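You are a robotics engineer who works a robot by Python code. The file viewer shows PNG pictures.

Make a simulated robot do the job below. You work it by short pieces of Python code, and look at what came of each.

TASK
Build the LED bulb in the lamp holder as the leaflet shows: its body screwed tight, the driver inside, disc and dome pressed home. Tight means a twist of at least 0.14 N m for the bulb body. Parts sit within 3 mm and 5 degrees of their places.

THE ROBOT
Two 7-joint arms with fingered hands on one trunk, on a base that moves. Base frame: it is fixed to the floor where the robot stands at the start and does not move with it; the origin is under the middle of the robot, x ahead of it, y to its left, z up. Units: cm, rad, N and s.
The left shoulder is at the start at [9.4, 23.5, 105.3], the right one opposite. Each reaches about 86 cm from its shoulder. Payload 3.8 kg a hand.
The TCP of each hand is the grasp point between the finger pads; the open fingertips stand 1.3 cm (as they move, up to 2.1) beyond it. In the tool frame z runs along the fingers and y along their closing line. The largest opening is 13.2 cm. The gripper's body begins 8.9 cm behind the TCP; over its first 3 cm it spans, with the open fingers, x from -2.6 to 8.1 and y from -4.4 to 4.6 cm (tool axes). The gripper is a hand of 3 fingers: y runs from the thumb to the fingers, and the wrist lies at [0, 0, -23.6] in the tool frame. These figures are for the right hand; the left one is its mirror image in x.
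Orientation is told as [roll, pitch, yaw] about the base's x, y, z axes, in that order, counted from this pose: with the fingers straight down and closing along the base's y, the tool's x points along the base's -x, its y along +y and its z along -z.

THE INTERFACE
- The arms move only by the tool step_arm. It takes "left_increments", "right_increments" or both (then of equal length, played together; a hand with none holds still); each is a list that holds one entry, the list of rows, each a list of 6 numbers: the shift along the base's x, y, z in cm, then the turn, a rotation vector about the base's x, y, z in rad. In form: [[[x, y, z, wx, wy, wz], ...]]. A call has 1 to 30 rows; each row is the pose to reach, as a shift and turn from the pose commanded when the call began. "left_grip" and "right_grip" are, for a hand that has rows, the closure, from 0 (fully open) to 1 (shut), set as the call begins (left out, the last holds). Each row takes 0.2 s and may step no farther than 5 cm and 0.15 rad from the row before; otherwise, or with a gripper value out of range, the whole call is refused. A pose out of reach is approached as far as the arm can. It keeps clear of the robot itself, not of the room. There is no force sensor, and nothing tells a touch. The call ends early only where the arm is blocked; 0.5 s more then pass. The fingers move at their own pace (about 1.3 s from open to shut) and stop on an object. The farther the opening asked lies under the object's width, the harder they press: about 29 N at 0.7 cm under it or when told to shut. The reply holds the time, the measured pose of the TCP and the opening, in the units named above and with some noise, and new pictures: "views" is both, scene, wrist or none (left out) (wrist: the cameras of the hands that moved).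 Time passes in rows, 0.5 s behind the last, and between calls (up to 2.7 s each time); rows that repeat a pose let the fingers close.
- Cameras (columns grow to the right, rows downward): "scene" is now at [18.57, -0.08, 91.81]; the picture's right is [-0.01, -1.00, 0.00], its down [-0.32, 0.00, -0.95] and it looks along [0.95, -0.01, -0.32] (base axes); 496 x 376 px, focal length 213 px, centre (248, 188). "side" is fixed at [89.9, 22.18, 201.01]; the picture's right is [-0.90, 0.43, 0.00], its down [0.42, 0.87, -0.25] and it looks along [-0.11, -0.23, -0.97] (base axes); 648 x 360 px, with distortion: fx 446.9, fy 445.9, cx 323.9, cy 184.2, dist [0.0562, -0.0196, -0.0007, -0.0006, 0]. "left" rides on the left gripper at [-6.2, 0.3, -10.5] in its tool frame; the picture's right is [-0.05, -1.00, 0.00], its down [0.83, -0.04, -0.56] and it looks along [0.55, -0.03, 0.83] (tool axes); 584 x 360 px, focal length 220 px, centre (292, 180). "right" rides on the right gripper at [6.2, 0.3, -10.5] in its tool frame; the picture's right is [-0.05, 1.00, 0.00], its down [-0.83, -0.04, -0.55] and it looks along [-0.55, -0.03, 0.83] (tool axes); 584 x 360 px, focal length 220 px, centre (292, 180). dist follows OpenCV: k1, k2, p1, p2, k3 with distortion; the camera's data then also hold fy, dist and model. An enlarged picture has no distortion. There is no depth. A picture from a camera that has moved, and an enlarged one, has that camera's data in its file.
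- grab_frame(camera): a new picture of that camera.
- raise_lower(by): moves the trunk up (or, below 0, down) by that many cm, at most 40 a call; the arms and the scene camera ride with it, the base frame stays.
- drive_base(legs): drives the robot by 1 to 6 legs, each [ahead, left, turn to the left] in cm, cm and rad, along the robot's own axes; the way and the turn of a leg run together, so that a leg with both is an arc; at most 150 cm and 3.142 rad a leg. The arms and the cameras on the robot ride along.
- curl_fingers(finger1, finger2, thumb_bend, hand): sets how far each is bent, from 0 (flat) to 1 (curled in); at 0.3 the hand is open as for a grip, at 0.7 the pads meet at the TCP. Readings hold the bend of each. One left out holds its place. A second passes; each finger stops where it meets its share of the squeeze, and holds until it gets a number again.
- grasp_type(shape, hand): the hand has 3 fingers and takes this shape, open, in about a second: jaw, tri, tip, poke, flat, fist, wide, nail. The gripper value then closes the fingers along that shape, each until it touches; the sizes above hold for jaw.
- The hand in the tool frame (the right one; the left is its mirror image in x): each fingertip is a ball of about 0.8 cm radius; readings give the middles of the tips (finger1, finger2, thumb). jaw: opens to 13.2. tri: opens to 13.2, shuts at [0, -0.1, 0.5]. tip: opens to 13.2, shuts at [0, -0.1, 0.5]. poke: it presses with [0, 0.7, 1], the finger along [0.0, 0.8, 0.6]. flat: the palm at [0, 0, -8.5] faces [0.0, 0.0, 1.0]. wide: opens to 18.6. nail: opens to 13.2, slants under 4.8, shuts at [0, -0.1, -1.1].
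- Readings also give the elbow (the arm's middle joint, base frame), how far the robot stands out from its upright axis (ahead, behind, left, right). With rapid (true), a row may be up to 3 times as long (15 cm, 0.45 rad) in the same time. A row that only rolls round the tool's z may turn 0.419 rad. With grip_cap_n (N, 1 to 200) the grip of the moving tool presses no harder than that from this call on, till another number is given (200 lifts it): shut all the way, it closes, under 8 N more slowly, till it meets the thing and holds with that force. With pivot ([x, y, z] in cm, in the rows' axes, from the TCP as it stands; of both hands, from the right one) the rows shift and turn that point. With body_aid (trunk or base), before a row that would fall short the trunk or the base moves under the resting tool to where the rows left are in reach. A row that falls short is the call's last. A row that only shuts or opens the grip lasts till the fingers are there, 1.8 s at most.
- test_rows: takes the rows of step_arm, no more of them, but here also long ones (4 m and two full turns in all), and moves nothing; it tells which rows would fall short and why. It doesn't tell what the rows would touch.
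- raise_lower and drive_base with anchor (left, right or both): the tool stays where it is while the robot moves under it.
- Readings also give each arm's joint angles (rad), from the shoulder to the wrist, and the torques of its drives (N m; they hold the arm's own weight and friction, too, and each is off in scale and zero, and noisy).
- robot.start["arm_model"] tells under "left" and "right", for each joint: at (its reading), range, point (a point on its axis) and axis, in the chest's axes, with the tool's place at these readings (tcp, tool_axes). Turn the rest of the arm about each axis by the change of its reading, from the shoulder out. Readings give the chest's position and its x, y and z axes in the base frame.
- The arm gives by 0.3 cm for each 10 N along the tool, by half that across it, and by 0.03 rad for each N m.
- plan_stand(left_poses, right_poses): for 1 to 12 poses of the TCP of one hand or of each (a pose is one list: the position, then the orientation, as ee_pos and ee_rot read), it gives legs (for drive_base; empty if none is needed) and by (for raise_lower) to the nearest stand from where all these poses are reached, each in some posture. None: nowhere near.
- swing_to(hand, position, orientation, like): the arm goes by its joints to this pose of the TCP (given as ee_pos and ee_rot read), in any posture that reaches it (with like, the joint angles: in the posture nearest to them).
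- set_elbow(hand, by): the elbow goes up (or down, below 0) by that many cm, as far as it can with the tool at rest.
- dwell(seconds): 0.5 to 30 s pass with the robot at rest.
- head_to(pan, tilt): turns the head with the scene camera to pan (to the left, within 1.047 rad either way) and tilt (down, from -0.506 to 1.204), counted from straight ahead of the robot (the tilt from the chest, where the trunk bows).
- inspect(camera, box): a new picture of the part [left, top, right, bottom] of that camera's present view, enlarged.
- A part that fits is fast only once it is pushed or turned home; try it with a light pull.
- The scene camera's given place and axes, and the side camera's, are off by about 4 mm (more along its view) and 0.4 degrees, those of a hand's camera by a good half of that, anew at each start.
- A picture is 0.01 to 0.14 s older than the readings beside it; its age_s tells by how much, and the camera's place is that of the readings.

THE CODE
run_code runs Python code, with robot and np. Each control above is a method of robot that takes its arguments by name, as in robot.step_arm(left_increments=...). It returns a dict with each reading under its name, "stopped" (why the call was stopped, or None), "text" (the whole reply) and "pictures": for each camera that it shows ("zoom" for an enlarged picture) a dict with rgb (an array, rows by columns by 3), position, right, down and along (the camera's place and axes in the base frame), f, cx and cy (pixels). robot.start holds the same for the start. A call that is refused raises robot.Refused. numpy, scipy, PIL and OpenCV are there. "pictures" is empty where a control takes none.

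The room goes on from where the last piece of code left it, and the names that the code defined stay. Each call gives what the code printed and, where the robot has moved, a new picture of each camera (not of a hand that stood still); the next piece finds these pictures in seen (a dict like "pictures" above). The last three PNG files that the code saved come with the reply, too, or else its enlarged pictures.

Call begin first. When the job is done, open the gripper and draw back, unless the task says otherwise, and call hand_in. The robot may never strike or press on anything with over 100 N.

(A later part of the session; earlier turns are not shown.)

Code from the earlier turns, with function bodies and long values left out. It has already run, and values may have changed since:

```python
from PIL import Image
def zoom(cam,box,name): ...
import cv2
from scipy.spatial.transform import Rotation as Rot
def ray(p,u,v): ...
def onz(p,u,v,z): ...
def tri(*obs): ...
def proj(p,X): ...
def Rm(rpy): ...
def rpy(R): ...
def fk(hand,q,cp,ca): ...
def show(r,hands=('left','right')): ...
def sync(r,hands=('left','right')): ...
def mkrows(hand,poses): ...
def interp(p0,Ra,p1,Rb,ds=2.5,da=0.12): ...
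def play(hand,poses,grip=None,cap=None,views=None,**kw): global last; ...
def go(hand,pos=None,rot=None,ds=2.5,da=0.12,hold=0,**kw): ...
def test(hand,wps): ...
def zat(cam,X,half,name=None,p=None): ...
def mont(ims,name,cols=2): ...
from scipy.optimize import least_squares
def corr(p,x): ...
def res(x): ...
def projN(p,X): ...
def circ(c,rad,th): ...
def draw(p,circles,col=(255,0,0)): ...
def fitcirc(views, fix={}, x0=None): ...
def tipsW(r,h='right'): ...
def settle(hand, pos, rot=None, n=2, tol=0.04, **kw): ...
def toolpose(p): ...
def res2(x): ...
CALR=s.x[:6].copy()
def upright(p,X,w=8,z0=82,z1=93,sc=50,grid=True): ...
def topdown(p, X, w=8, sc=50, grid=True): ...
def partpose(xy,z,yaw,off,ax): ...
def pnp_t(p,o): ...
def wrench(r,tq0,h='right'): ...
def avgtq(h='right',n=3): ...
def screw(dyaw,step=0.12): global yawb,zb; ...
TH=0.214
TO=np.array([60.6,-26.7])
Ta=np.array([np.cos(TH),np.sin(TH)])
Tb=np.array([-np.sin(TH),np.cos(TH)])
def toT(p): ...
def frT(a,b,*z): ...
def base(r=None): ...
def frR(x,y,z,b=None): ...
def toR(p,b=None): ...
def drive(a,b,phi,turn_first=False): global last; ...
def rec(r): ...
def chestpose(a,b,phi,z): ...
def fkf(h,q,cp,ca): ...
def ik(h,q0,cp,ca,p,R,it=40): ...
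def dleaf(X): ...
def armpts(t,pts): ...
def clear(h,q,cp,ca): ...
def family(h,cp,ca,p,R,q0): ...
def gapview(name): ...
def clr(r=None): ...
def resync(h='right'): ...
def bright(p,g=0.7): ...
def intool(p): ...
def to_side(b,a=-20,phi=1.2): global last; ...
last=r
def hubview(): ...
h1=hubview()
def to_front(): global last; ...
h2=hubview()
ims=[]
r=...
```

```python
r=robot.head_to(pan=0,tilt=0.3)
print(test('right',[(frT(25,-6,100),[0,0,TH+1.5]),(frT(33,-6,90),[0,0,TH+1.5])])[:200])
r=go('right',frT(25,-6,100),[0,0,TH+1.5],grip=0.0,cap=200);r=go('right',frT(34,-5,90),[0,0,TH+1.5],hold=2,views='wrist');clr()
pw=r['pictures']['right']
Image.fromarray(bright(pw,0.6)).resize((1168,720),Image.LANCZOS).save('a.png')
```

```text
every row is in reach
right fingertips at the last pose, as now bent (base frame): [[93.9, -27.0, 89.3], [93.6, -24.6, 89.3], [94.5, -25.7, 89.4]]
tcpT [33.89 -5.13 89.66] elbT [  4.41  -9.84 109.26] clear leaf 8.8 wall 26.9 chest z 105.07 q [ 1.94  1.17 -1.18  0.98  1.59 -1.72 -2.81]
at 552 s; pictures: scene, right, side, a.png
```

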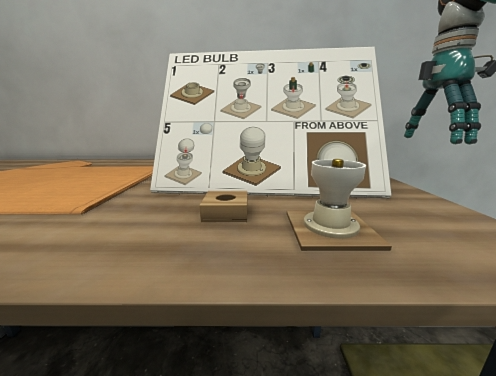

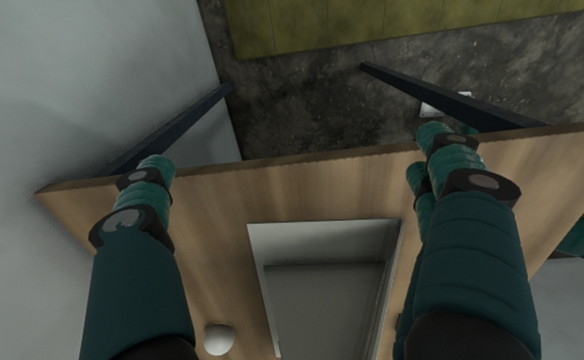

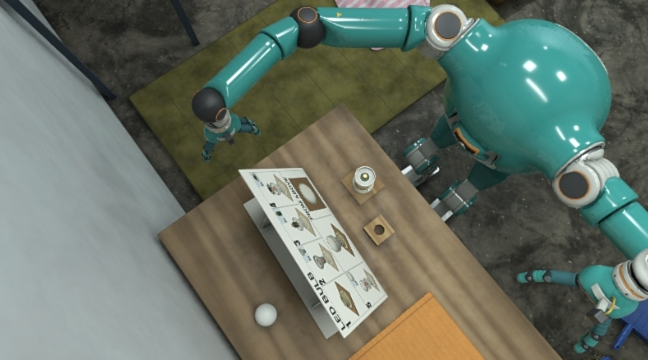

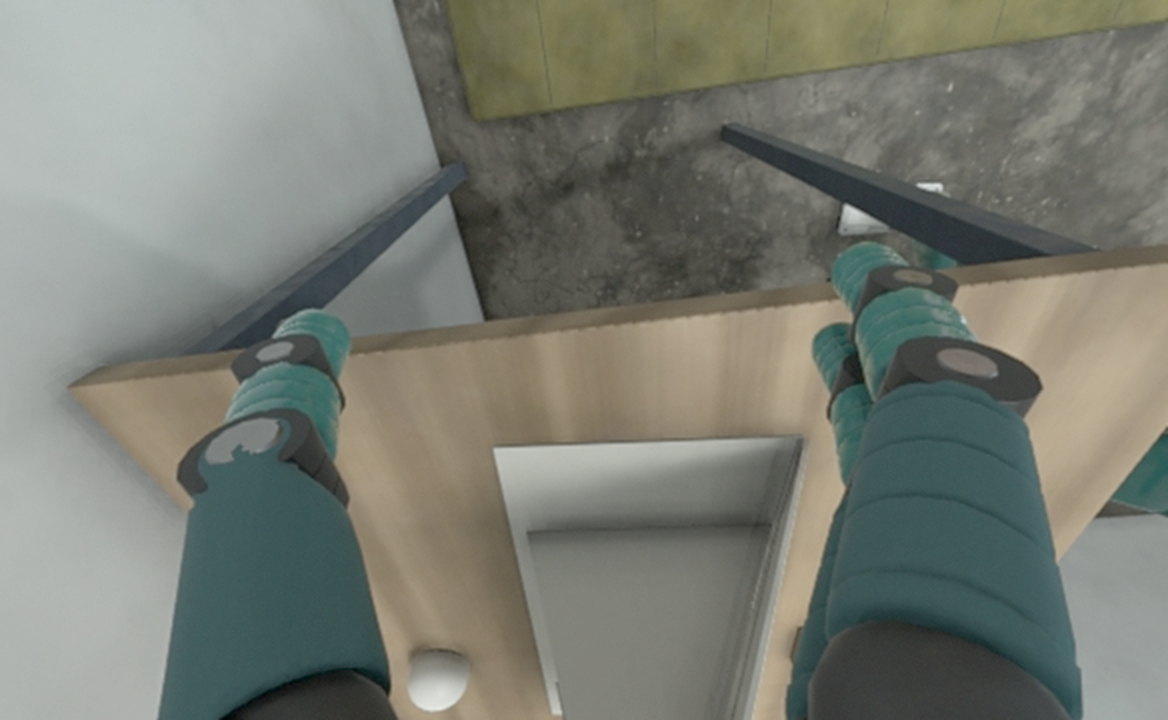

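```python
r=go('right',frT(25,-8,100),[0,0,TH+0.8],grip=0.4);r=go('right',frR(40,-25,102),[0,0,base()[2]])
r=to_side(26,a=-21)
r=go('right',frT(30,40,115),[0,0,TH+0.2]);r=go('right',frT(51,26,114),[0,0,TH-1.4]);clr()
r=robot.set_elbow(hand='right',by=4);last=r
r=go('right',frT(52,28,112),[0,0,TH-2.3]);r=go('right',frT(52,28,100),[0,0,TH-np.pi],grip=0.0,hold=3,views='wrist');clr()
pw=r['pictures']['right']
Image.fromarray(bright(pw,0.6)).resize((1168,720),Image.LANCZOS).save('a.png')
```

```text
[67.13, -11.77, 114.54] [52.59, 41.77, 127.26] [21.9, -1.76, 118.35]
base T [-34.22  25.71] phi 1.183 stopped None out [45.1, 28.0, 57.4, 50.6] cmd err [ 0.64 -0.14 -0.32]
base T [-21.1   25.66] phi 1.196 stopped None out [45.0, 28.0, 57.4, 50.6] cmd err [ 0.72 -0.61 -0.42]
resync [ 0.02  0.08 -0.03] [ 0.36  0.09 -0.24]
tcpT [ 50.96  25.82 113.95] elbT [ 29.49   6.66 131.03] clear leaf 16.6 wall 9.7 chest z 118.42 q [ 1.34  2.07 -1.18  1.31  1.9  -1.76  0.65]
tcpT [51.96 28.17 99.93] elbT [ 29.96   9.2  131.56] clear leaf 9.6 wall 8.8 chest z 118.35 q [ 0.48  2.05 -0.83  1.4   2.14 -1.25  2.36]
at 579 s; pictures: scene, right, left, side, a.png
```

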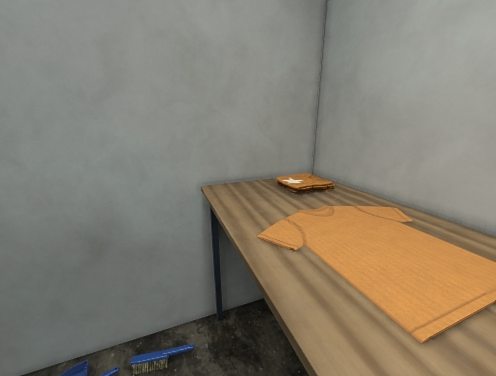

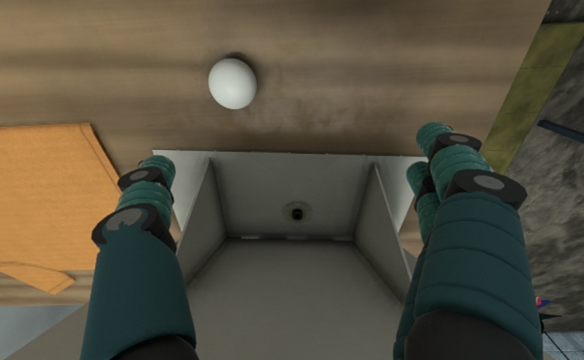

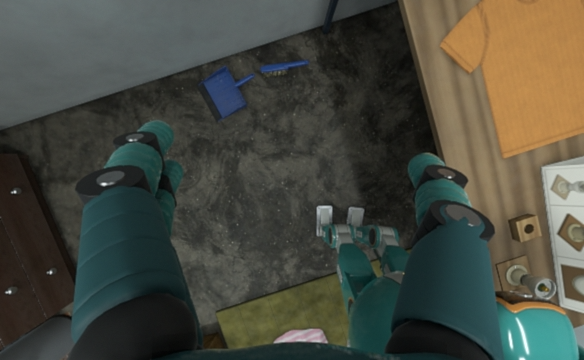

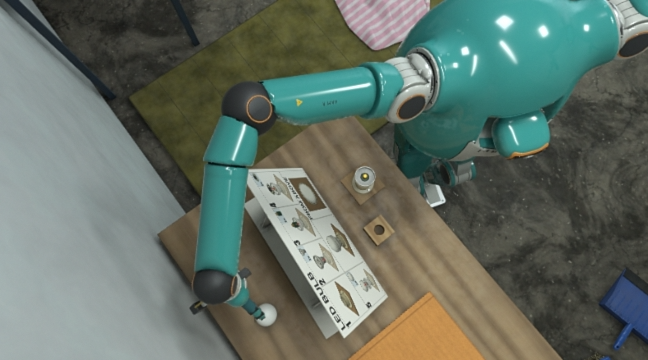

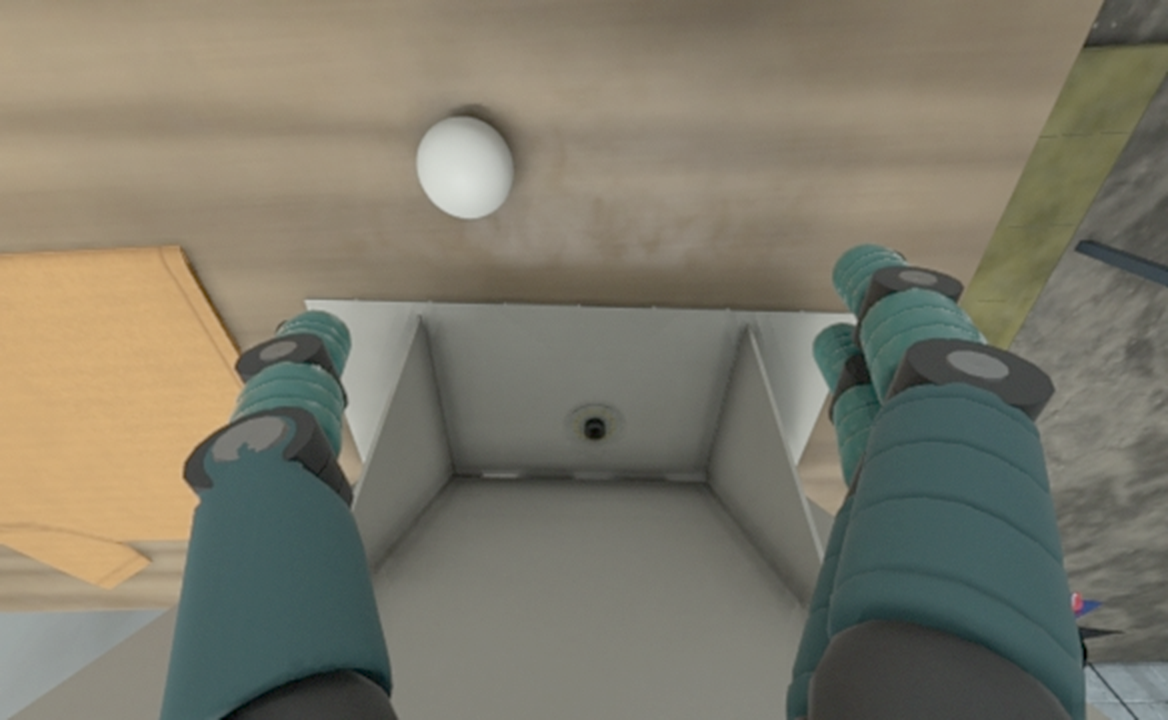

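```python
W=[pw];DZ=[]
g=onz(corr(pw,CALR),297,213,80.3);print(toT(g))
DZ.append(zat('right',g,30,p=pw))
for ab,z in [((50,22),92),((49,32),92),((46,27),90)]:
    r=go('right',frT(*ab,z),[0,0,TH-np.pi],hold=3,ds=1.5);c=clr()
    p=robot.grab_frame(camera='right')['pictures']['right'];W.append(p);DZ.append(zat('right',g,30,p=p))
    if c[0]<2.5:break
mont([bright(x,0.55) for x in W],'a.png');mont([bright(x,0.55) for x in DZ],'b.png')
```

```text
[30.9 28.3 80.3]
tcpT [49.84 21.99 91.94] elbT [ 29.32   8.48 132.41] clear leaf 7.9 wall 10.7 chest z 118.35 q [ 0.39  2.11 -1.1   1.55  2.29 -0.9   2.22]
tcpT [48.83 31.94 92.05] elbT [ 31.9    9.85 127.43] clear leaf 6.2 wall 11.8 chest z 118.35 q [ 0.48  1.91 -0.83  1.52  1.97 -1.13  2.57]
tcpT [45.9  26.91 89.84] elbT [ 29.93   9.18 131.05] clear leaf 3.5 wall 14.8 chest z 118.35 q [ 0.37  2.07 -0.97  1.71  2.1  -0.88  2.51]
at 585 s; pictures: scene, right, side, a.png, b.png
```

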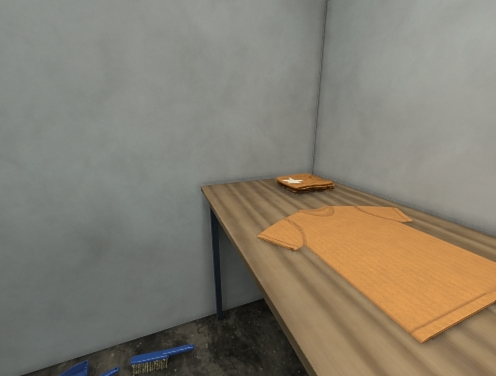

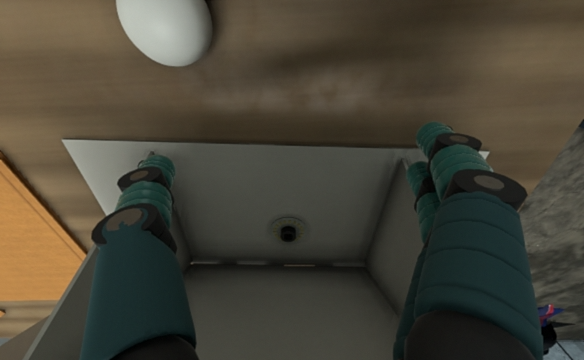

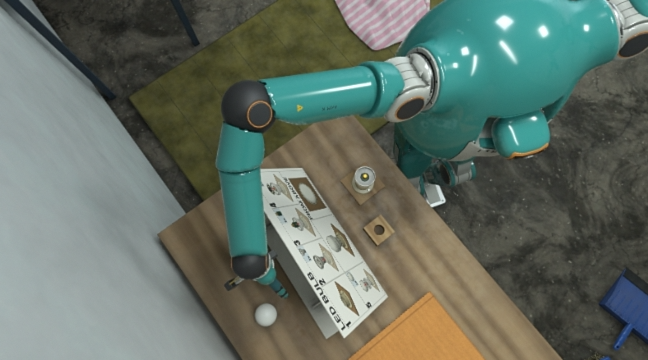

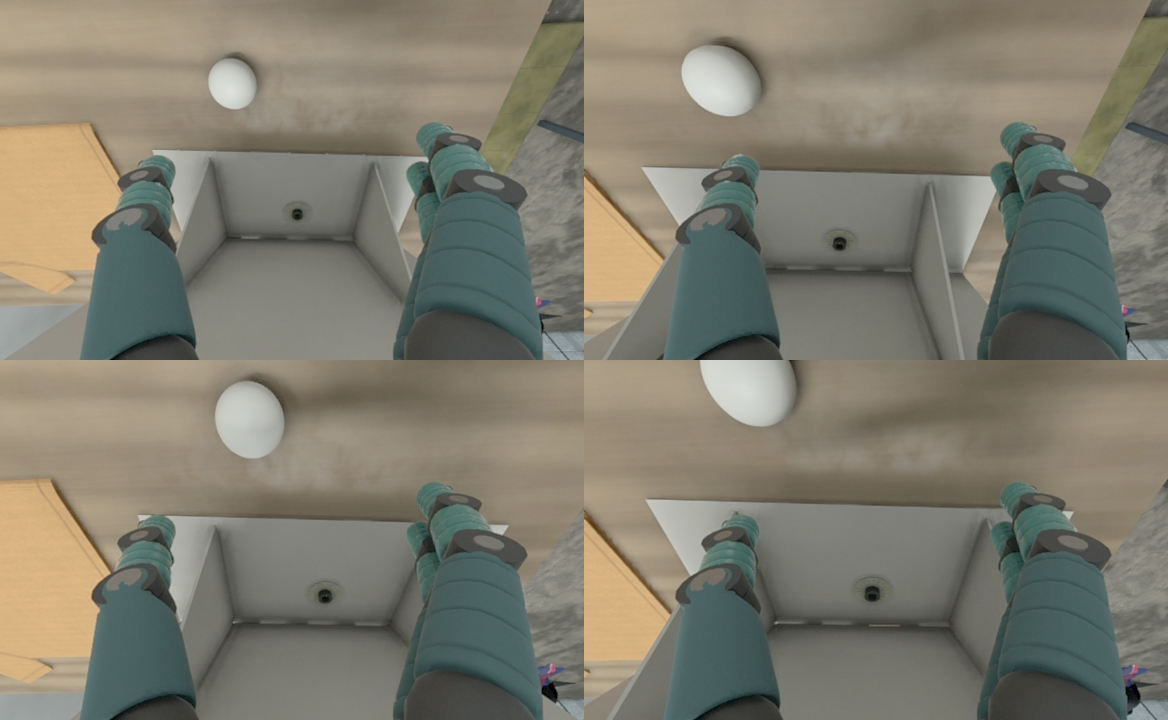

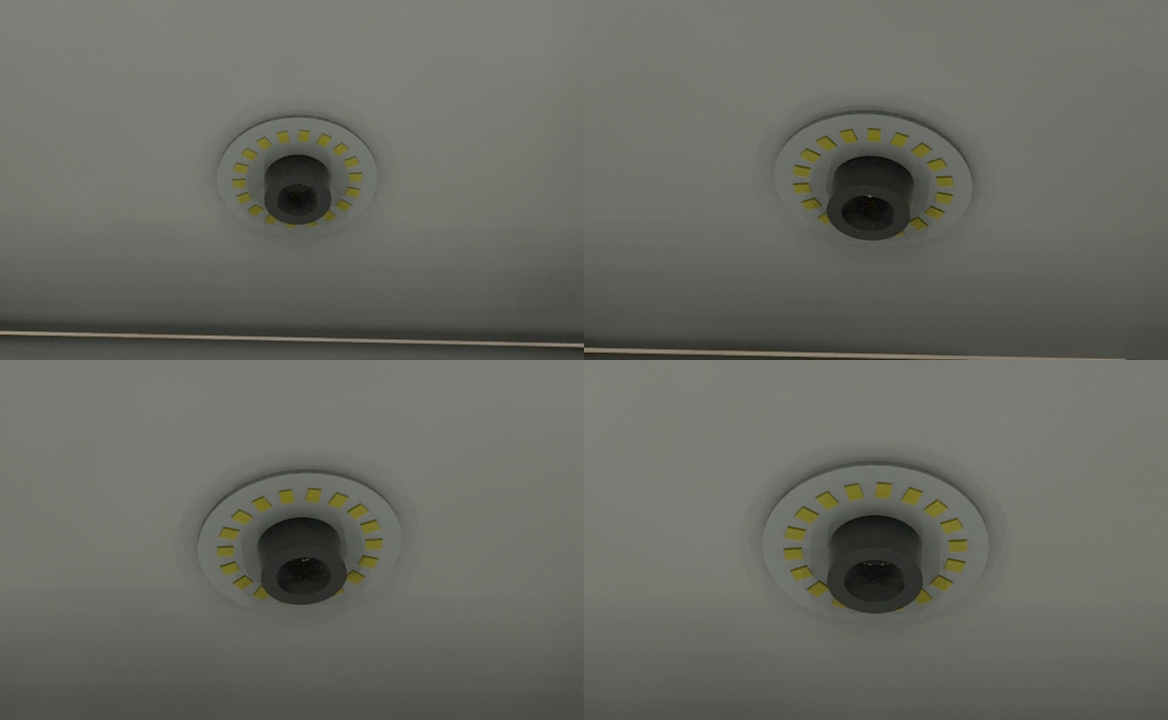

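```python
Q=[corr(x,CALR) for x in W];QD=[corr(x,CALR) for x in DZ]
X,e=tri((QD[0],298,200),(QD[1],284,212),(QD[2],303,216),(QD[3],290,220));print('hub top',X,toT(X),e);HUB=X
for q,pts in zip(QD,[[(217,176),(378,178),(298,118)],[(190,176),(389,187),(285,114)],[(196,188),(402,178),(300,113)],[(178,184),(405,186),(291,105)]]): print(fitcirc([(q,pts)],fix={3:2.42},x0=[X[0],X[1],80.3,2.42]))
for n,o in dict(footL=[(0,153,150),(1,58,168),(2,138,155),(3,62,139)],footR=[(2,509,165),(3,491,152)],gL=[(0,210,157),(2,215,166),(3,152,152)],gR=[(0,374,162),(1,346,182),(3,404,159)],inL=[(0,226,237),(2,234,262),(3,190,263)],inR=[(0,354,241),(1,328,271),(2,388,266),(3,366,267)]).items():
    X,e=tri(*[(Q[i],u,v) for i,u,v in o]);print(n,toT(X),e)
r=go('right',frT(52,26,98),ds=2,grip=0.5);r=go('right',frT(51,26,114),[0,0,TH-2.0]);r=go('right',frT(51,26,114),[0,0,TH-0.6]);r=go('right',frT(47,26,114),[0,0,TH+0.2],hold=2,views='wrist');clr()
T1=r['pictures']['right']
r=go('right',frT(35,33,115),[0,0,TH+0.2],hold=2,views='wrist');T2=r['pictures']['right']
r=go('right',frT(24,40,115),[0,0,TH+0.2],hold=2,views='wrist');T3=r['pictures']['right']
mont([T1,T2,T3],'a.png')
```

```text
hub top [84.97  7.53 81.4 ] [31.09 28.27 81.4 ] [0.06, 0.04, 0.0, 0.09]
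(array([84.85,  7.45, 80.36,  2.42]), 0.0)
(array([84.83,  7.5 , 80.37,  2.42]), 0.0)
(array([84.97,  7.53, 80.53,  2.42]), 0.0)
(array([84.71,  7.54, 80.37,  2.42]), 0.0)
footL [44.6  49.18 80.59] [0.06, 0.06, 0.07, 0.03]
footR [40.4   6.21 78.9 ] [0.05, 0.05]
gL [43.05 40.93 80.83] [0.14, 0.05, 0.1]
gR [40.72 15.97 80.11] [0.01, 0.08, 0.09]
inL [26.94 41.78 81.8 ] [0.03, 0.08, 0.05]
inR [22.04 17.2  79.63] [0.21, 0.15, 0.17, 0.15]
tcpT [ 46.96  25.94 114.  ] elbT [ 25.86   4.8  135.31] clear leaf 14.5 wall 13.9 chest z 118.35 q [ 0.91  2.25 -0.92  1.51  2.12 -1.6  -0.9 ]
at 598 s; pictures: scene, right, side, a.png
```

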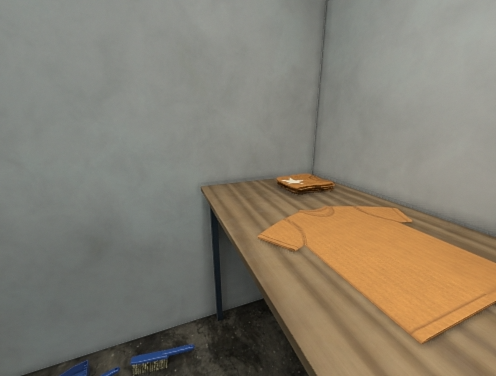

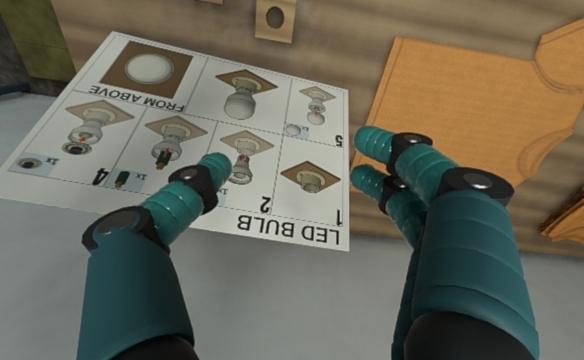

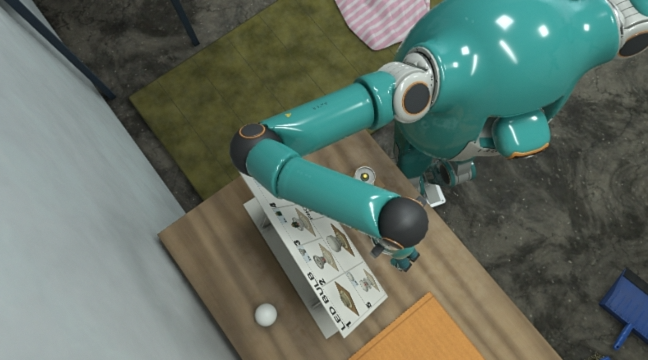

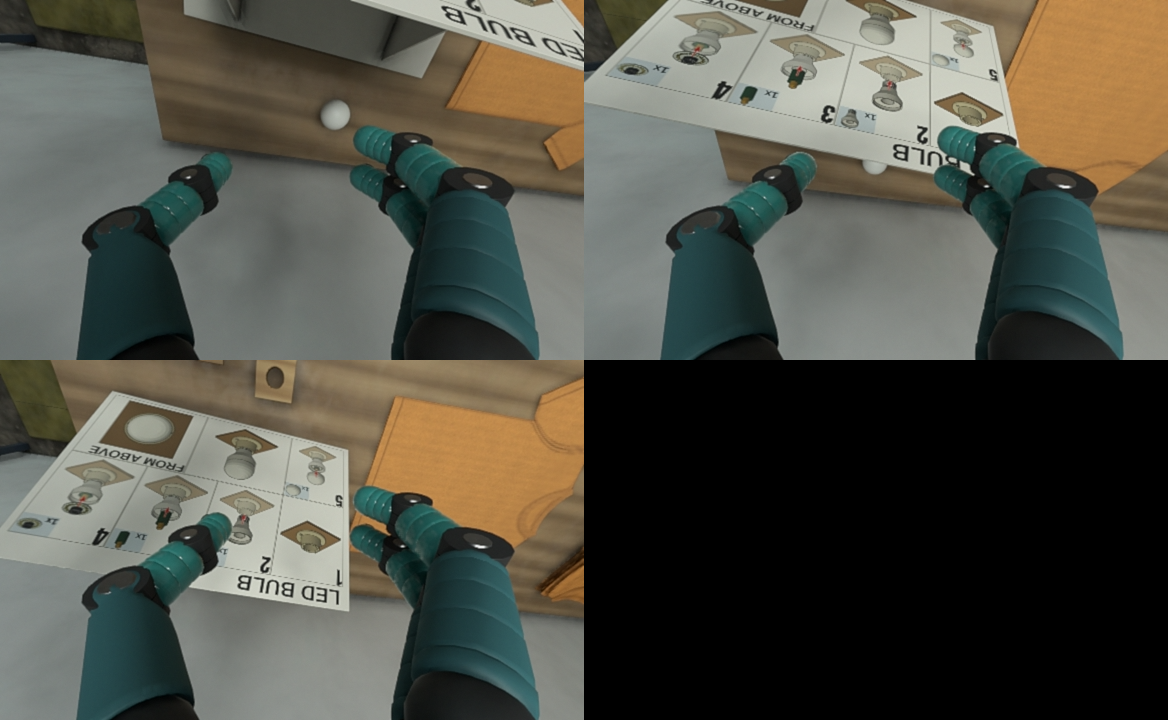

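```python
qa,qb,qc=[corr(t,CALR) for t in (T1,T2,T3)]
def edgeres(x):
    A_=frT(x[0],10,x[1]);B_=frT(x[2],50,x[1]);d=(B_-A_)/np.linalg.norm(B_-A_);o=[]
    for q,u,v in [(qa,400,9),(qa,580,69),(qb,1,102),(qb,340,172),(qc,1,198),(qc,349,250)]:
        p,rr=ray(q,u,v);n=np.cross(d,rr);o.append((p-A_)@n/np.linalg.norm(n))
    return np.array(o)
se=least_squares(edgeres,[37,106.5,40]);print('top edge a at b=10, z, a at b=50',se.x,se.fun)
r=go('right',frR(42,-3,108),[0,0,base()[2]])
r=robot.head_to(pan=0,tilt=0.0)
FS={};ims=[]
def fshot(name,r):
    z=zat('scene',np.array(r['right_ee_pos'])+[0,0,5],75)
    im=upright(z,r['right_ee_pos'],w=16,z0=r['right_ee_pos'][2]-3,z1=r['right_ee_pos'][2]+13,sc=18,grid=False)
    im[::3,144]=(255,0,0);im[234,::3]=(255,0,0);cv2.putText(im,name,(4,14),0,0.45,(255,255,0),1)
    FS[name]=(z,r);ims.append(im);print(name,r['right_bend'],r['right_gripper_width'],r['right_fingertips'])
fshot('poke',robot.grasp_type(shape='poke',hand='right'))
robot.grasp_type(shape='tip',hand='right');fshot('tip.85',go('right',grip=0.85,hold=3))
robot.grasp_type(shape='nail',hand='right')
for g in [0.62,0.75,0.85]: fshot('nail%.2f'%g,go('right',grip=g,hold=3))
robot.grasp_type(shape='jaw',hand='right');fshot('jaw.87',go('right',grip=0.87,hold=3))
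fshot('f1.0 t.55',robot.curl_fingers(finger1=1.0,finger2=1.0,thumb_bend=0.55,hand='right'))
fshot('f1.0 t.68',robot.curl_fingers(thumb_bend=0.68,hand='right'))
mont(ims,'a.png',4)
```

```text
top edge a at b=10, z, a at b=50 [ 37.29 106.4   40.43] [ 0.14 -0.11  0.01 -0.09 -0.06  0.12]
poke [0.73, 0.72, 1.0] 0.0 [[1.18, 1.64, -1.95], [-1.21, 1.68, -1.89], [0.02, 2.83, -1.39]]
tip.85 [0.64, 0.64, 0.63] 2.02 [[1.21, 1.8, 0.48], [-1.24, 1.69, 0.44], [-0.02, -1.85, 0.45]]
nail0.62 [0.58, 0.58, 0.42] 4.99 [[1.16, 3.31, -1.03], [-1.16, 3.35, -0.91], [-0.01, -3.48, -1.02]]
nail0.75 [0.65, 0.65, 0.48] 3.18 [[1.23, 2.37, -1.1], [-1.27, 2.38, -1.05], [-0.03, -2.61, -1.19]]
nail0.85 [0.7, 0.7, 0.53] 1.83 [[1.24, 1.79, -1.06], [-1.23, 1.83, -1.08], [0.01, -1.84, -1.26]]
jaw.87 [0.65, 0.65, 0.65] 1.56 [[1.17, 1.55, 0.5], [-1.26, 1.72, 0.5], [0.01, -1.85, 0.38]]
f1.0 t.55 [0.9, 0.9, 0.44] 1.7 [[1.21, -2.19, -2.31], [-1.24, -2.18, -2.33], [-0.04, -3.4, 0.41]]
f1.0 t.68 [1.0, 1.0, 0.7] 3.0 [[1.16, -2.23, -4.32], [-1.26, -2.2, -4.44], [-0.01, -0.47, -0.29]]
at 621 s; pictures: scene, right, side, a.png
```

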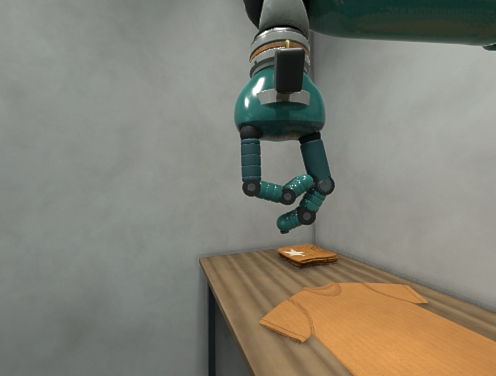

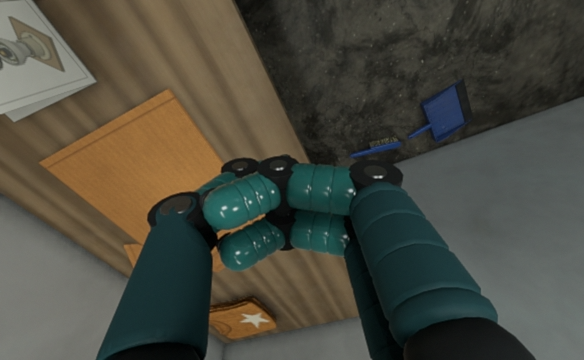

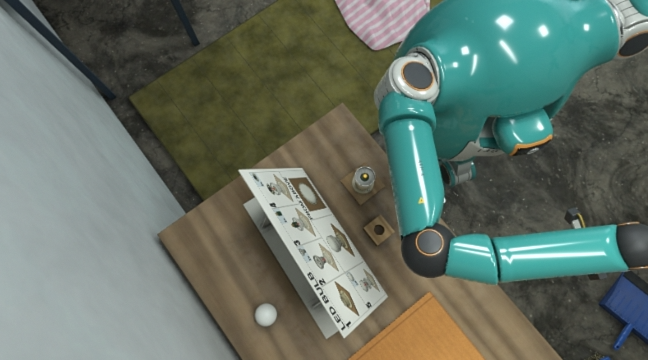

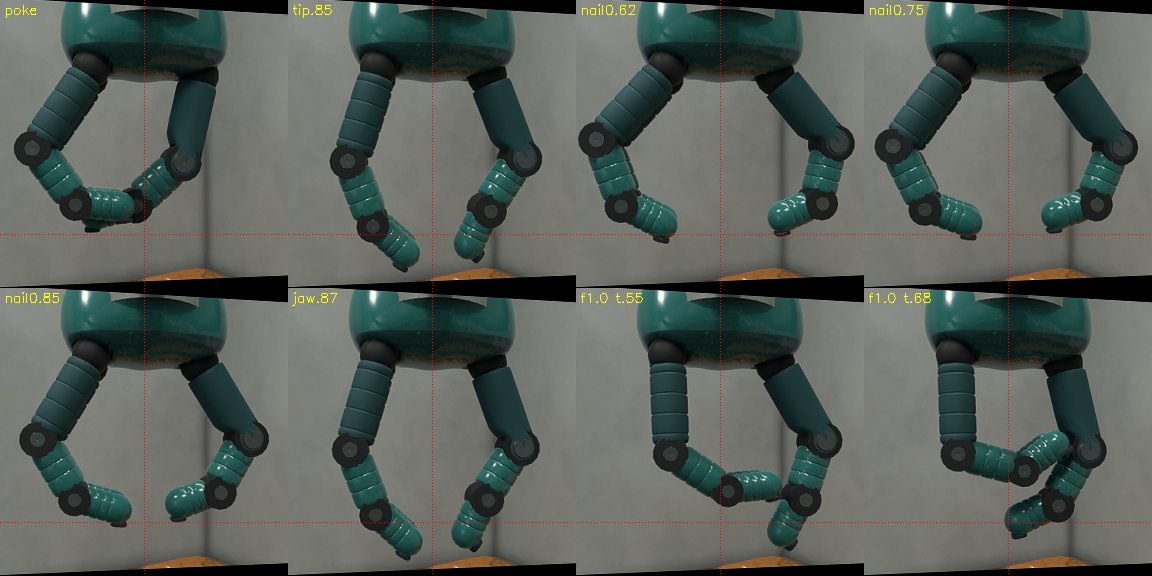

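```python
LB=[frT(22.3,8.9,80.2),frT(25.3,50.7,80.2),frT(40.7,49.7,106.4),frT(37.4,8.0,106.4)]
HUB=np.array([84.86,7.51,81.3])
TIP=np.array([0,-0.5,-0.3])
def dragpose(tip,th,az=0.0):
    # thumb on the upper (leaflet) side; fingers point to -a, tilted th from straight down; az turns the whole about z
    R=Rot.from_euler('z',az).as_matrix()@Rot.from_rotvec(th*np.r_[Tb,0]).as_matrix()@Rm([0,0,TH-np.pi/2])
    return np.array(tip)-R@TIP,R
p,R=dragpose(HUB+[0,0,0.6],0.75);print('tool z',R[:,2]@np.r_[Ta,0],R[2,2],'wrist',toT(p-23.6*R[:,2]))
def handclear(p,R):
    S_=[((0,-5.2,-4.4),1.1),((0,-3.4,-1.2),1.0),((0,-3.0,-9),1.2),((0,0,-11.5),4.6),((0,0,-15),4.0),((6.5,0.3,-10.5),1.9),((7,0.3,-13),1.7),((1.2,2.7,-4.2),1.0),((-1.2,2.7,-4.2),1.0),((0,2.8,-9),1.3)]
    X=np.array([p+R@np.array(c) for c,_ in S_]);rr=np.array([x for _,x in S_])
    return (dleaf(X)-rr).min(),(X[:,2]-rr).min()-80.2
for a in [-21,-19,-17]:
  for b,phi in [(28,1.2),(30,1.4),(36,1.2)]:
    cp,ca=chestpose(a,b,phi,118.3);row=[]
    for th in [0.62,0.7,0.78,0.86]:
        p,R=dragpose(HUB+[0,0,0.6],th)
        fam=family('right',cp,ca,p,R,[0.5,2.0,-1.2,1.2,2.2,-1.4,0.6])
        if not fam: row.append('none');continue
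        cl=[clear('right',q,cp,ca)[0] for q in fam];q=fam[int(np.argmax(cl))]
        row.append('%.1f(q6 %.2f)'%(max(cl),q[5]))
    print(a,b,phi,row)
for th in [0.62,0.7,0.78,0.86]: print(th,handclear(*dragpose(HUB+[0,0,0.6],th)))
```

```text
tool z -0.6816387600233341 -0.7316888688738208 wrist [47.22 28.28 98.61]
-21 28 1.2 ['-0.8(q6 -0.99)', '-0.2(q6 -1.08)', '-0.1(q6 -1.19)', '-0.2(q6 -1.31)']
-21 30 1.4 ['none', 'none', 'none', 'none']
-21 36 1.2 ['-1.0(q6 -1.00)', '-0.5(q6 -1.08)', '-0.3(q6 -1.19)', '-0.3(q6 -1.30)']
-19 28 1.2 ['-0.3(q6 -0.94)', '0.4(q6 -1.02)', '0.7(q6 -1.12)', '0.8(q6 -1.24)']
-19 30 1.4 ['none', 'none', 'none', 'none']
-19 36 1.2 ['-0.6(q6 -0.96)', '-0.0(q6 -1.04)', '0.5(q6 -1.12)', '0.7(q6 -1.23)']
-17 28 1.2 ['0.2(q6 -0.90)', '0.9(q6 -0.97)', '1.5(q6 -1.05)', '1.7(q6 -1.17)']
-17 30 1.4 ['0.2(q6 -0.80)', 'none', 'none', 'none']
-17 36 1.2 ['-0.1(q6 -0.86)', '0.5(q6 -0.99)', '1.2(q6 -1.07)', '1.6(q6 -1.16)']
0.62 (np.float64(0.06699695003173156), np.float64(2.014813467264503))
0.7 (np.float64(0.44012392236688647), np.float64(1.6213879312488757))
0.78 (np.float64(0.8388594670169969), np.float64(1.222068656806556))
0.86 (np.float64(1.260367733211511), np.float64(0.8194099245749129))
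at 621 s; pictures: none, as the robot has not moved
```

```python
ims=[]
robot.grasp_type(shape='jaw',hand='right');go('right',grip=0,hold=2)
robot.grasp_type(shape='flat',hand='right');fshot('flat',robot.dwell(seconds=1))
robot.curl_fingers(finger1=0,finger2=0,thumb_bend=1.0,hand='right');fshot('f0 t1',robot.dwell(seconds=2))
robot.curl_fingers(finger1=0.1,finger2=0.2,hand='right');fshot('f.1 .2 t1',robot.dwell(seconds=1))
robot.curl_fingers(finger1=0.0,finger2=1.0,hand='right');fshot('f0 1 t1',robot.dwell(seconds=2))
mont([cv2.resize(i,None,fx=2,fy=2,interpolation=cv2.INTER_CUBIC) for i in ims],'a.png',2)
def onplane(q,u,v,P0,n):
    o,d=ray(q,u,v);return o+d*((P0-o)@n)/(d@n)
nb=np.r_[Tb+0.078*Ta,0]
for q,uv in [(Q[0],(410,278)),(Q[0],(392,218)),(Q[1],(378,355)),(Q[1],(362,268))]: print('gR',toT(onplane(q,*uv,frT(40.7,16,80.2),nb)))
for q,uv in [(Q[0],(178,250)),(Q[2],(180,265))]: print('gL',toT(onplane(q,*uv,frT(42.6,41,80.2),nb)))
print('inner corner',toT(onz(Q[3],280,265,80.2)),toT(onz(Q[0],290,239,80.2)))
r=last=robot.dwell(seconds=0.5);t,Rr,pts,_=fkf('right',r['right_joint angles'],r['chest position'],r['chest axes'])
zs=zoom('side',[380,180,648,330],'b.png');im=np.ascontiguousarray(zs['rgb'].copy())
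for s_ in np.linspace(0,1,7):
    X=pts[3]+(pts[5]-pts[3])*s_;u,v=proj(zs,X);d=(X-zs['position'])@zs['along'];cv2.circle(im,(int(u),int(v)),int(4.0*zs['f']/d),(255,0,0),1)
Image.fromarray(im).save('b.png')
```

```text
flat [0.56, 0.56, 0.16] 0.0 [[1.21, 2.39, 1.58], [-1.21, 2.4, 1.57], [-0.02, 2.27, 0.26]]
f0 t1 [0.01, 0.0, 0.98] 6.35 [[1.24, 10.13, -1.15], [-1.22, 10.3, -1.35], [0.03, 2.78, -3.44]]
f.1 .2 t1 [0.1, 0.2, 1.0] 5.95 [[1.15, 9.47, -0.6], [-1.17, 8.53, 0.04], [-0.02, 2.83, -3.74]]
f0 1 t1 [0.0, 0.86, 0.98] 7.12 [[1.18, 10.29, -1.24], [-1.22, -1.25, -1.84], [-0.04, 2.17, -4.18]]
gR [35.82 16.38 96.42]
gR [38.02 16.21 89.67]
gR [36.16 16.35 95.81]
gR [37.94 16.22 89.84]
gL [38.79 41.3  94.27]
gL [40.3  41.18 91.6 ]
inner corner [23.64 30.01 80.2 ] [23.97 29.96 80.2 ]
at 634 s; pictures: scene, right, side, a.png, b.png
```

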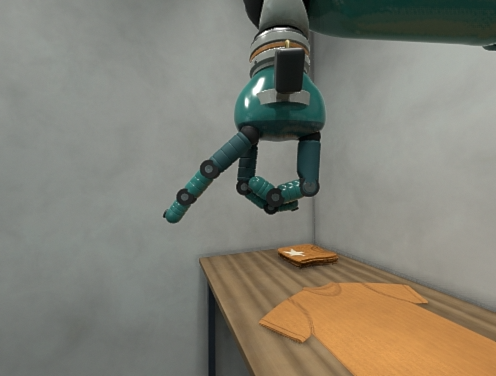

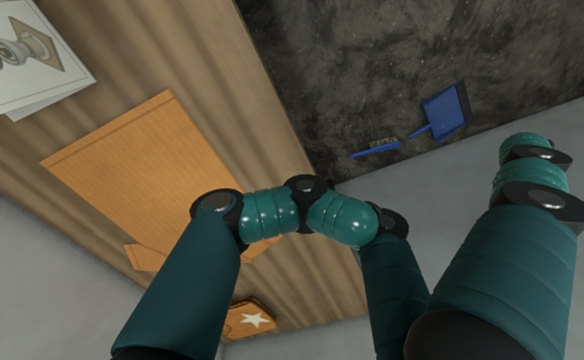

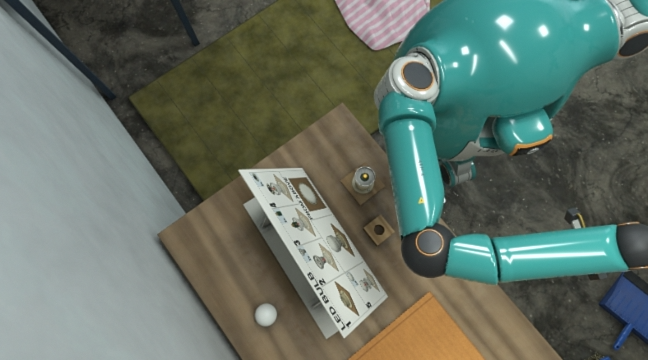

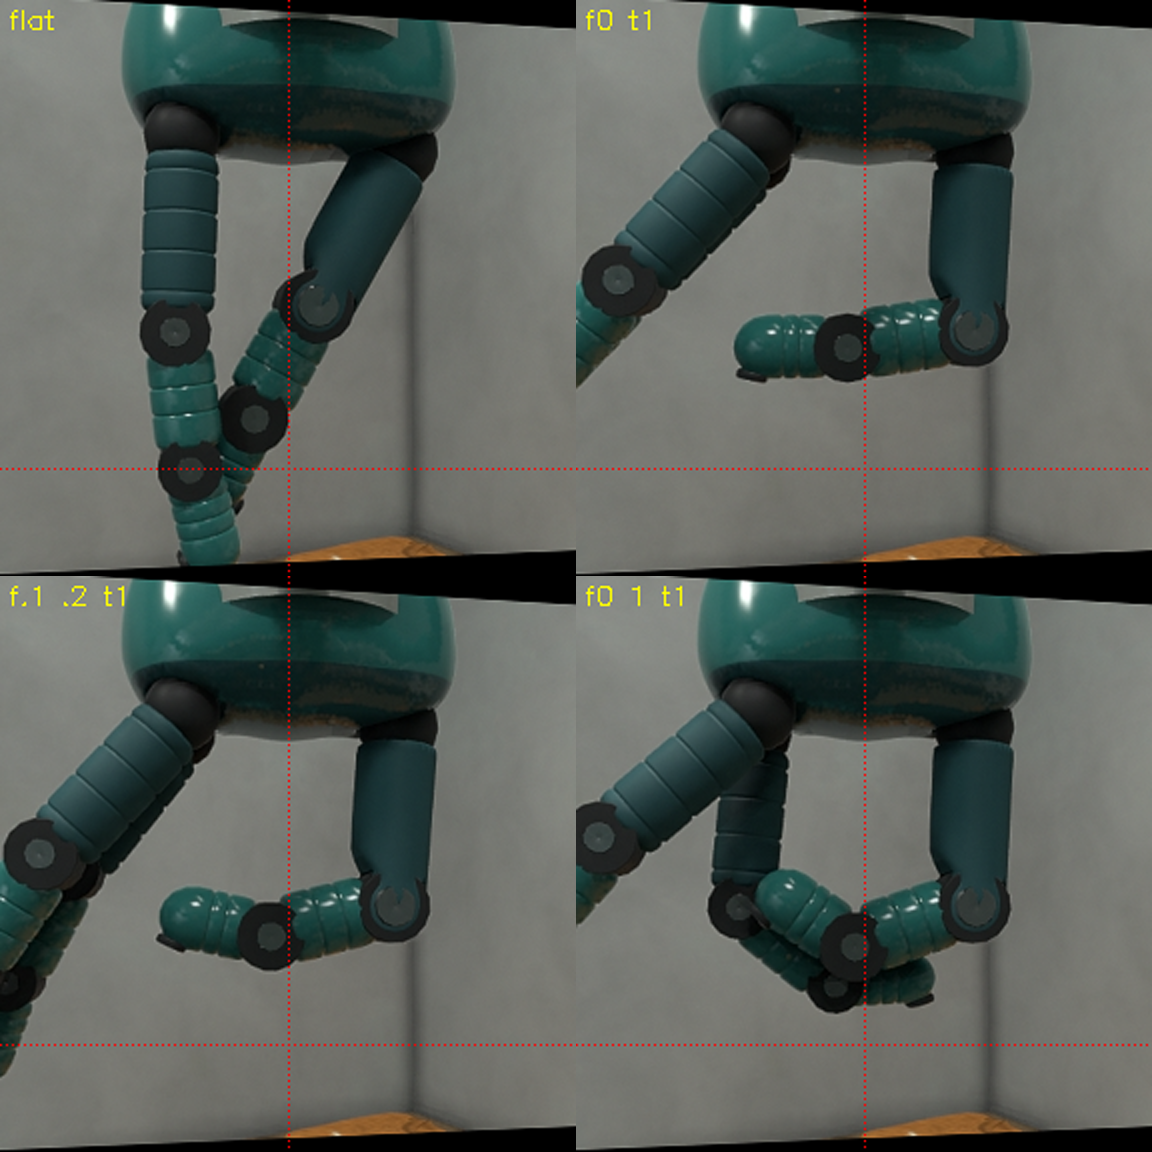

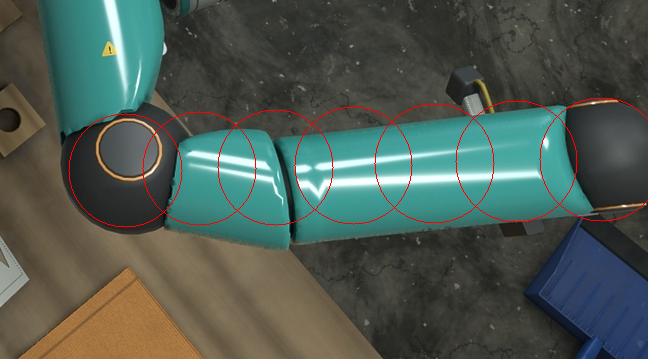

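```python
LB=[frT(22.6,8.9,80.2),frT(25.7,50.7,80.2),frT(40.75,49.7,106.3),frT(37.45,8.0,106.3)]
def dseg(X,A,B):
    d=B-A;t=np.clip((X-A)@d/(d@d),0,1);return np.linalg.norm(X-A-t[:,None]*d,axis=1)
def dtri(X,A,B,C):
    n=np.cross(B-A,C-A);n/=np.linalg.norm(n);h=(X-A)@n;P=X-h[:,None]*n
    ins=np.ones(len(X),bool)
    for U,V in [(A,B),(B,C),(C,A)]: ins&=np.cross(V-U,P-U)@n>=0
    return np.where(ins,np.abs(h),np.minimum(np.minimum(dseg(X,A,B),dseg(X,B,C)),dseg(X,C,A)))
GR=[frT(23.2,17.4,80.2),frT(40.9,16,80.2),frT(34.8,16.5,100.5)];GL=[frT(25.1,42.4,80.2),frT(42.9,41,80.2),frT(36.8,41.5,100.5)]
DOME=np.array([104.95,18.8,81.8])
def chain(a,b,n): return [np.array(a,float)+(np.array(b,float)-np.array(a,float))*s_ for s_ in np.linspace(0,1,n)]
HFLAT=[(c,1.0) for x in (1.2,-1.2) for c in chain((x,2.6,0),(x,3.0,-9),6)]+[(c,1.15) for c in chain((0,0.9,-1.4),(0,-3.2,-8.8),5)]
HBODY=[((0,y,z),2.9) for y in (-1.8,0,1.8) for z in (-10.5,-12.5)]+[(c,3.7) for c in chain((0,0,-15),(0,0,-23.6),5)]+[((6.5,0.3,-10.8),1.9),((7,0.3,-13),1.8),((4,0,-11),1.5)]
def spheres(q,cp,ca,hand=HFLAT):
    t,R,pts,axs=fkf('right',q,cp,ca)
    L=[(c,3.8) for c in chain(pts[4],pts[5],16)]+[(c,4.2) for c in chain(pts[3],pts[4],5)]+[(pts[3],4.7)]+[(c,4.5) for c in chain(pts[1],pts[3],10)]
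    na=len(L);L+=[(t+R@np.array(c,float),rr) for c,rr in hand+HBODY]
    return np.array([l[0] for l in L]),np.array([l[1] for l in L]),na
def clear2(q,cp,ca,hand=HFLAT):
    X,rr,na=spheres(q,cp,ca,hand);dl=dleaf(X)-rr
    return dict(arm=dl[:na].min(),hand=dl[na:].min(),rib=(np.minimum(dtri(X,*GR),dtri(X,*GL))-rr-0.2).min(),wall=(65-(X[:,:2]-TO)@Ta-rr).min(),table=(X[:,2]-rr).min()-80.2,dome=(np.linalg.norm(X-DOME,axis=1)-rr-3).min())
TIP=np.array([1.2,2.4,1.58])
def dragpose(tip,th,az=0.0):
    # fingers on the upper side; the hand points to -a, tilted th from straight down
    R=Rot.from_euler('z',az).as_matrix()@Rot.from_rotvec(th*np.r_[Tb,0]).as_matrix()@Rm([0,0,TH+np.pi/2])
    return np.array(tip)-R@TIP,R
fmt=lambda d:' '.join('%s %.1f'%kv for kv in d.items())
for a,b,phi in [(-21,25.7,1.2),(-21,20,1.2),(-19,26,1.2),(-17,30,1.2),(-17,30,0.9)]:
    cp,ca=chestpose(a,b,phi,118.3);best=[]
    for az in [0,-0.25,-0.5]:
      for th in [0.6,0.7,0.8,0.9]:
        p,R=dragpose(HUB+[0,0,0.55],th,az)
        fam=family('right',cp,ca,p,R,[0.9,2.0,-1.6,1.2,2.2,-1.2,-2.2])
        for q in fam:
            c=clear2(q,cp,ca);best.append((min(c['arm'],c['hand'],c['rib']),az,th,q,c))
    best.sort(key=lambda x:-x[0])
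    for az in [0,-0.25,-0.5]:
        x=[y for y in best if y[1]==az][:1]
        if x: x=x[0];print(a,b,phi,'az',x[1],'th',x[2],fmt(x[4]),x[3])
```

```text
-21 25.7 1.2 az 0 th 0.7 arm 2.6 hand 4.1 rib 5.1 wall 12.1 table 1.8 dome 7.9 [ 1.41  1.6  -2.36  1.38  2.82 -1.18 -2.73]
-21 25.7 1.2 az -0.25 th 0.7 arm 2.6 hand 4.3 rib 2.5 wall 12.4 table 1.8 dome 9.4 [ 0.98  1.74 -1.87  1.45  2.8  -1.12 -2.55]
-21 25.7 1.2 az -0.5 th 0.6 arm 0.7 hand 3.7 rib 0.1 wall 15.4 table 2.1 dome 12.2 [-0.52  1.73 -0.18  1.59  2.56 -0.97 -2.15]
-21 20 1.2 az 0 th 0.7 arm 2.5 hand 4.1 rib 5.1 wall 12.1 table 1.8 dome 7.9 [ 1.33  1.52 -2.16  1.3   2.78 -1.22 -2.6 ]
-21 20 1.2 az -0.25 th 0.7 arm 2.6 hand 4.3 rib 2.5 wall 12.4 table 1.8 dome 9.4 [ 1.    1.65 -1.77  1.39  2.75 -1.14 -2.41]
-21 20 1.2 az -0.5 th 0.6 arm 0.2 hand 3.7 rib 0.1 wall 15.4 table 2.1 dome 12.2 [-0.2   1.6  -0.27  1.57  2.32 -1.07 -1.89]
-19 26 1.2 az 0 th 0.8 arm 3.7 hand 4.3 rib 5.3 wall 10.5 table 1.5 dome 6.7 [ 1.23  1.59 -2.17  1.36  2.82 -1.25 -2.72]
-19 26 1.2 az -0.25 th 0.7 arm 2.7 hand 4.3 rib 2.5 wall 12.4 table 1.8 dome 9.4 [ 0.05  1.72 -0.76  1.53  2.58 -1.14 -2.34]
-19 26 1.2 az -0.5 th 0.6 arm 1.5 hand 3.7 rib 0.1 wall 15.4 table 2.1 dome 12.2 [-0.65  1.78 -0.12  1.68  2.63 -0.89 -2.19]
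-17 30 1.2 az 0 th 0.9 arm 4.5 hand 4.4 rib 5.4 wall 9.0 table 1.2 dome 5.6 [ 0.94  1.64 -1.91  1.38  2.79 -1.32 -2.76]
-17 30 1.2 az -0.25 th 0.7 arm 2.9 hand 4.3 rib 2.5 wall 12.4 table 1.8 dome 9.4 [-0.51  1.69 -0.21  1.61  2.5  -1.12 -2.34]
-17 30 0.9 az 0 th 0.8 arm 3.2 hand 4.3 rib 5.3 wall 10.5 table 1.5 dome 6.7 [ 1.45  1.28 -2.27  1.28  2.79 -1.3  -2.67]
-17 30 0.9 az -0.25 th 0.7 arm 2.6 hand 4.3 rib 2.5 wall 12.4 table 1.8 dome 9.4 [ 1.22  1.51 -1.87  1.48  2.58 -1.15 -2.35]
-17 30 0.9 az -0.5 th 0.6 arm 0.3 hand 3.7 rib 0.1 wall 15.4 table 2.1 dome 12.2 [ 0.52  1.63 -1.    1.67  2.3  -1.05 -1.95]
at 634 s; pictures: none, as the robot has not moved
```

```python
robot.grasp_type(shape='jaw',hand='right');go('right',grip=0,hold=3)
robot.grasp_type(shape='flat',hand='right');r=last=robot.dwell(seconds=1.5);print(r['right_fingertips'])
r=go('right',frR(42,-20,115),[0,0,TH+1.3])
r=drive(-18.5,26,1.2);sync(r);resync()
def clr2(r=None,hand=HFLAT):
    r=r or last;c=clear2(r['right_joint angles'],r['chest position'],r['chest axes'],hand)
    print('tcpT',toT(r['right_ee_pos']),'elbT',toT(r['right_elbow']),fmt(c),'q',np.array(r['right_joint angles']));return c
r=go('right',frT(32,38,115),[0,0,TH+1.4]);r=go('right',frT(49,28,114),[0,0,TH+1.57]);clr2()
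r=last=robot.set_elbow(hand='right',by=5);clr2()
r=go('right',frT(49,27,100));clr2();r=go('right',frT(48,27,90));clr2()
r=last=robot.set_elbow(hand='right',by=5);clr2();print(r['text'][-600:])
```

```text
[[1.19, 2.46, 1.59], [-1.17, 2.44, 1.64], [0.06, 2.16, 0.1]]
base T [-18.54  26.19] phi 1.196 stopped None out [46.6, 28.0, 57.4, 50.5] cmd err [ 0.16  0.15 -0.04]
resync [ 0.05 -0.1  -0.08] [-0.7   1.03 -0.12]
tcpT [ 49.08  28.   114.14] elbT [ 30.81   5.22 130.98] arm 20.9 hand 9.9 rib 19.5 wall 11.1 table 32.9 dome 29.5 q [ 1.45  2.13 -1.22  1.53  1.92 -1.76 -2.15]
tcpT [ 48.92  28.05 114.19] elbT [ 28.5    6.56 135.92] arm 24.7 hand 9.8 rib 19.4 wall 11.2 table 32.9 dome 29.5 q [ 0.79  2.24 -0.81  1.5   2.15 -1.58 -2.24]
tcpT [ 48.76  27.07 100.24] elbT [ 29.58   6.31 134.34] arm 16.4 hand 6.1 rib 13.2 wall 11.4 table 18.9 dome 16.7 q [ 0.75  2.19 -1.12  1.7   2.12 -1.16 -2.23]
tcpT [48.04 27.11 90.1 ] elbT [ 32.37   8.43 130.94] arm 8.1 hand 5.4 rib 10.9 wall 12.1 table 8.9 dome 9.1 q [ 0.67  2.06 -1.23  1.74  2.02 -0.91 -2.15]
tcpT [48.08 27.06 90.11] elbT [ 30.97  15.28 135.32] arm 8.0 hand 5.3 rib 10.8 wall 12.3 table 9.0 dome 9.2 q [-0.36  2.27 -0.5   1.69  2.52 -0.68 -2.44]
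per_width: 0.0
right_shape: flat
right_bend: [0.55, 0.55, 0.16]
right_fingertips: [[1.19, 2.46, 1.59], [-1.19, 2.44, 1.66], [-0.02, 2.29, 0.08]]
right_joint angles: [-0.365, 2.265, -0.504, 1.688, 2.519, -0.677, -2.44]
right_joint torques: [5.64, 11.8, 1.81, -3.36, -0.02, 0.3, -0.06]
right_elbow: [87.62, -5.19, 135.32]
trunk travel left (down, up): [-48.1, 0.0]
robot x, y, heading: [36.93, -5.04, 1.41]
stands out: [39.8, 28.0, 57.3, 67.0]
chest position: [36.59, -6.91, 118.46]
chest axes: [[0.1578, 0.9804, -0.1182], [-0.9873, 0.159, 0.0003], [0.019, 0.1166, 0.993]]
head pan, tilt: [-0.002, 0.0]
at 654 s; pictures: scene, right, left, side
```

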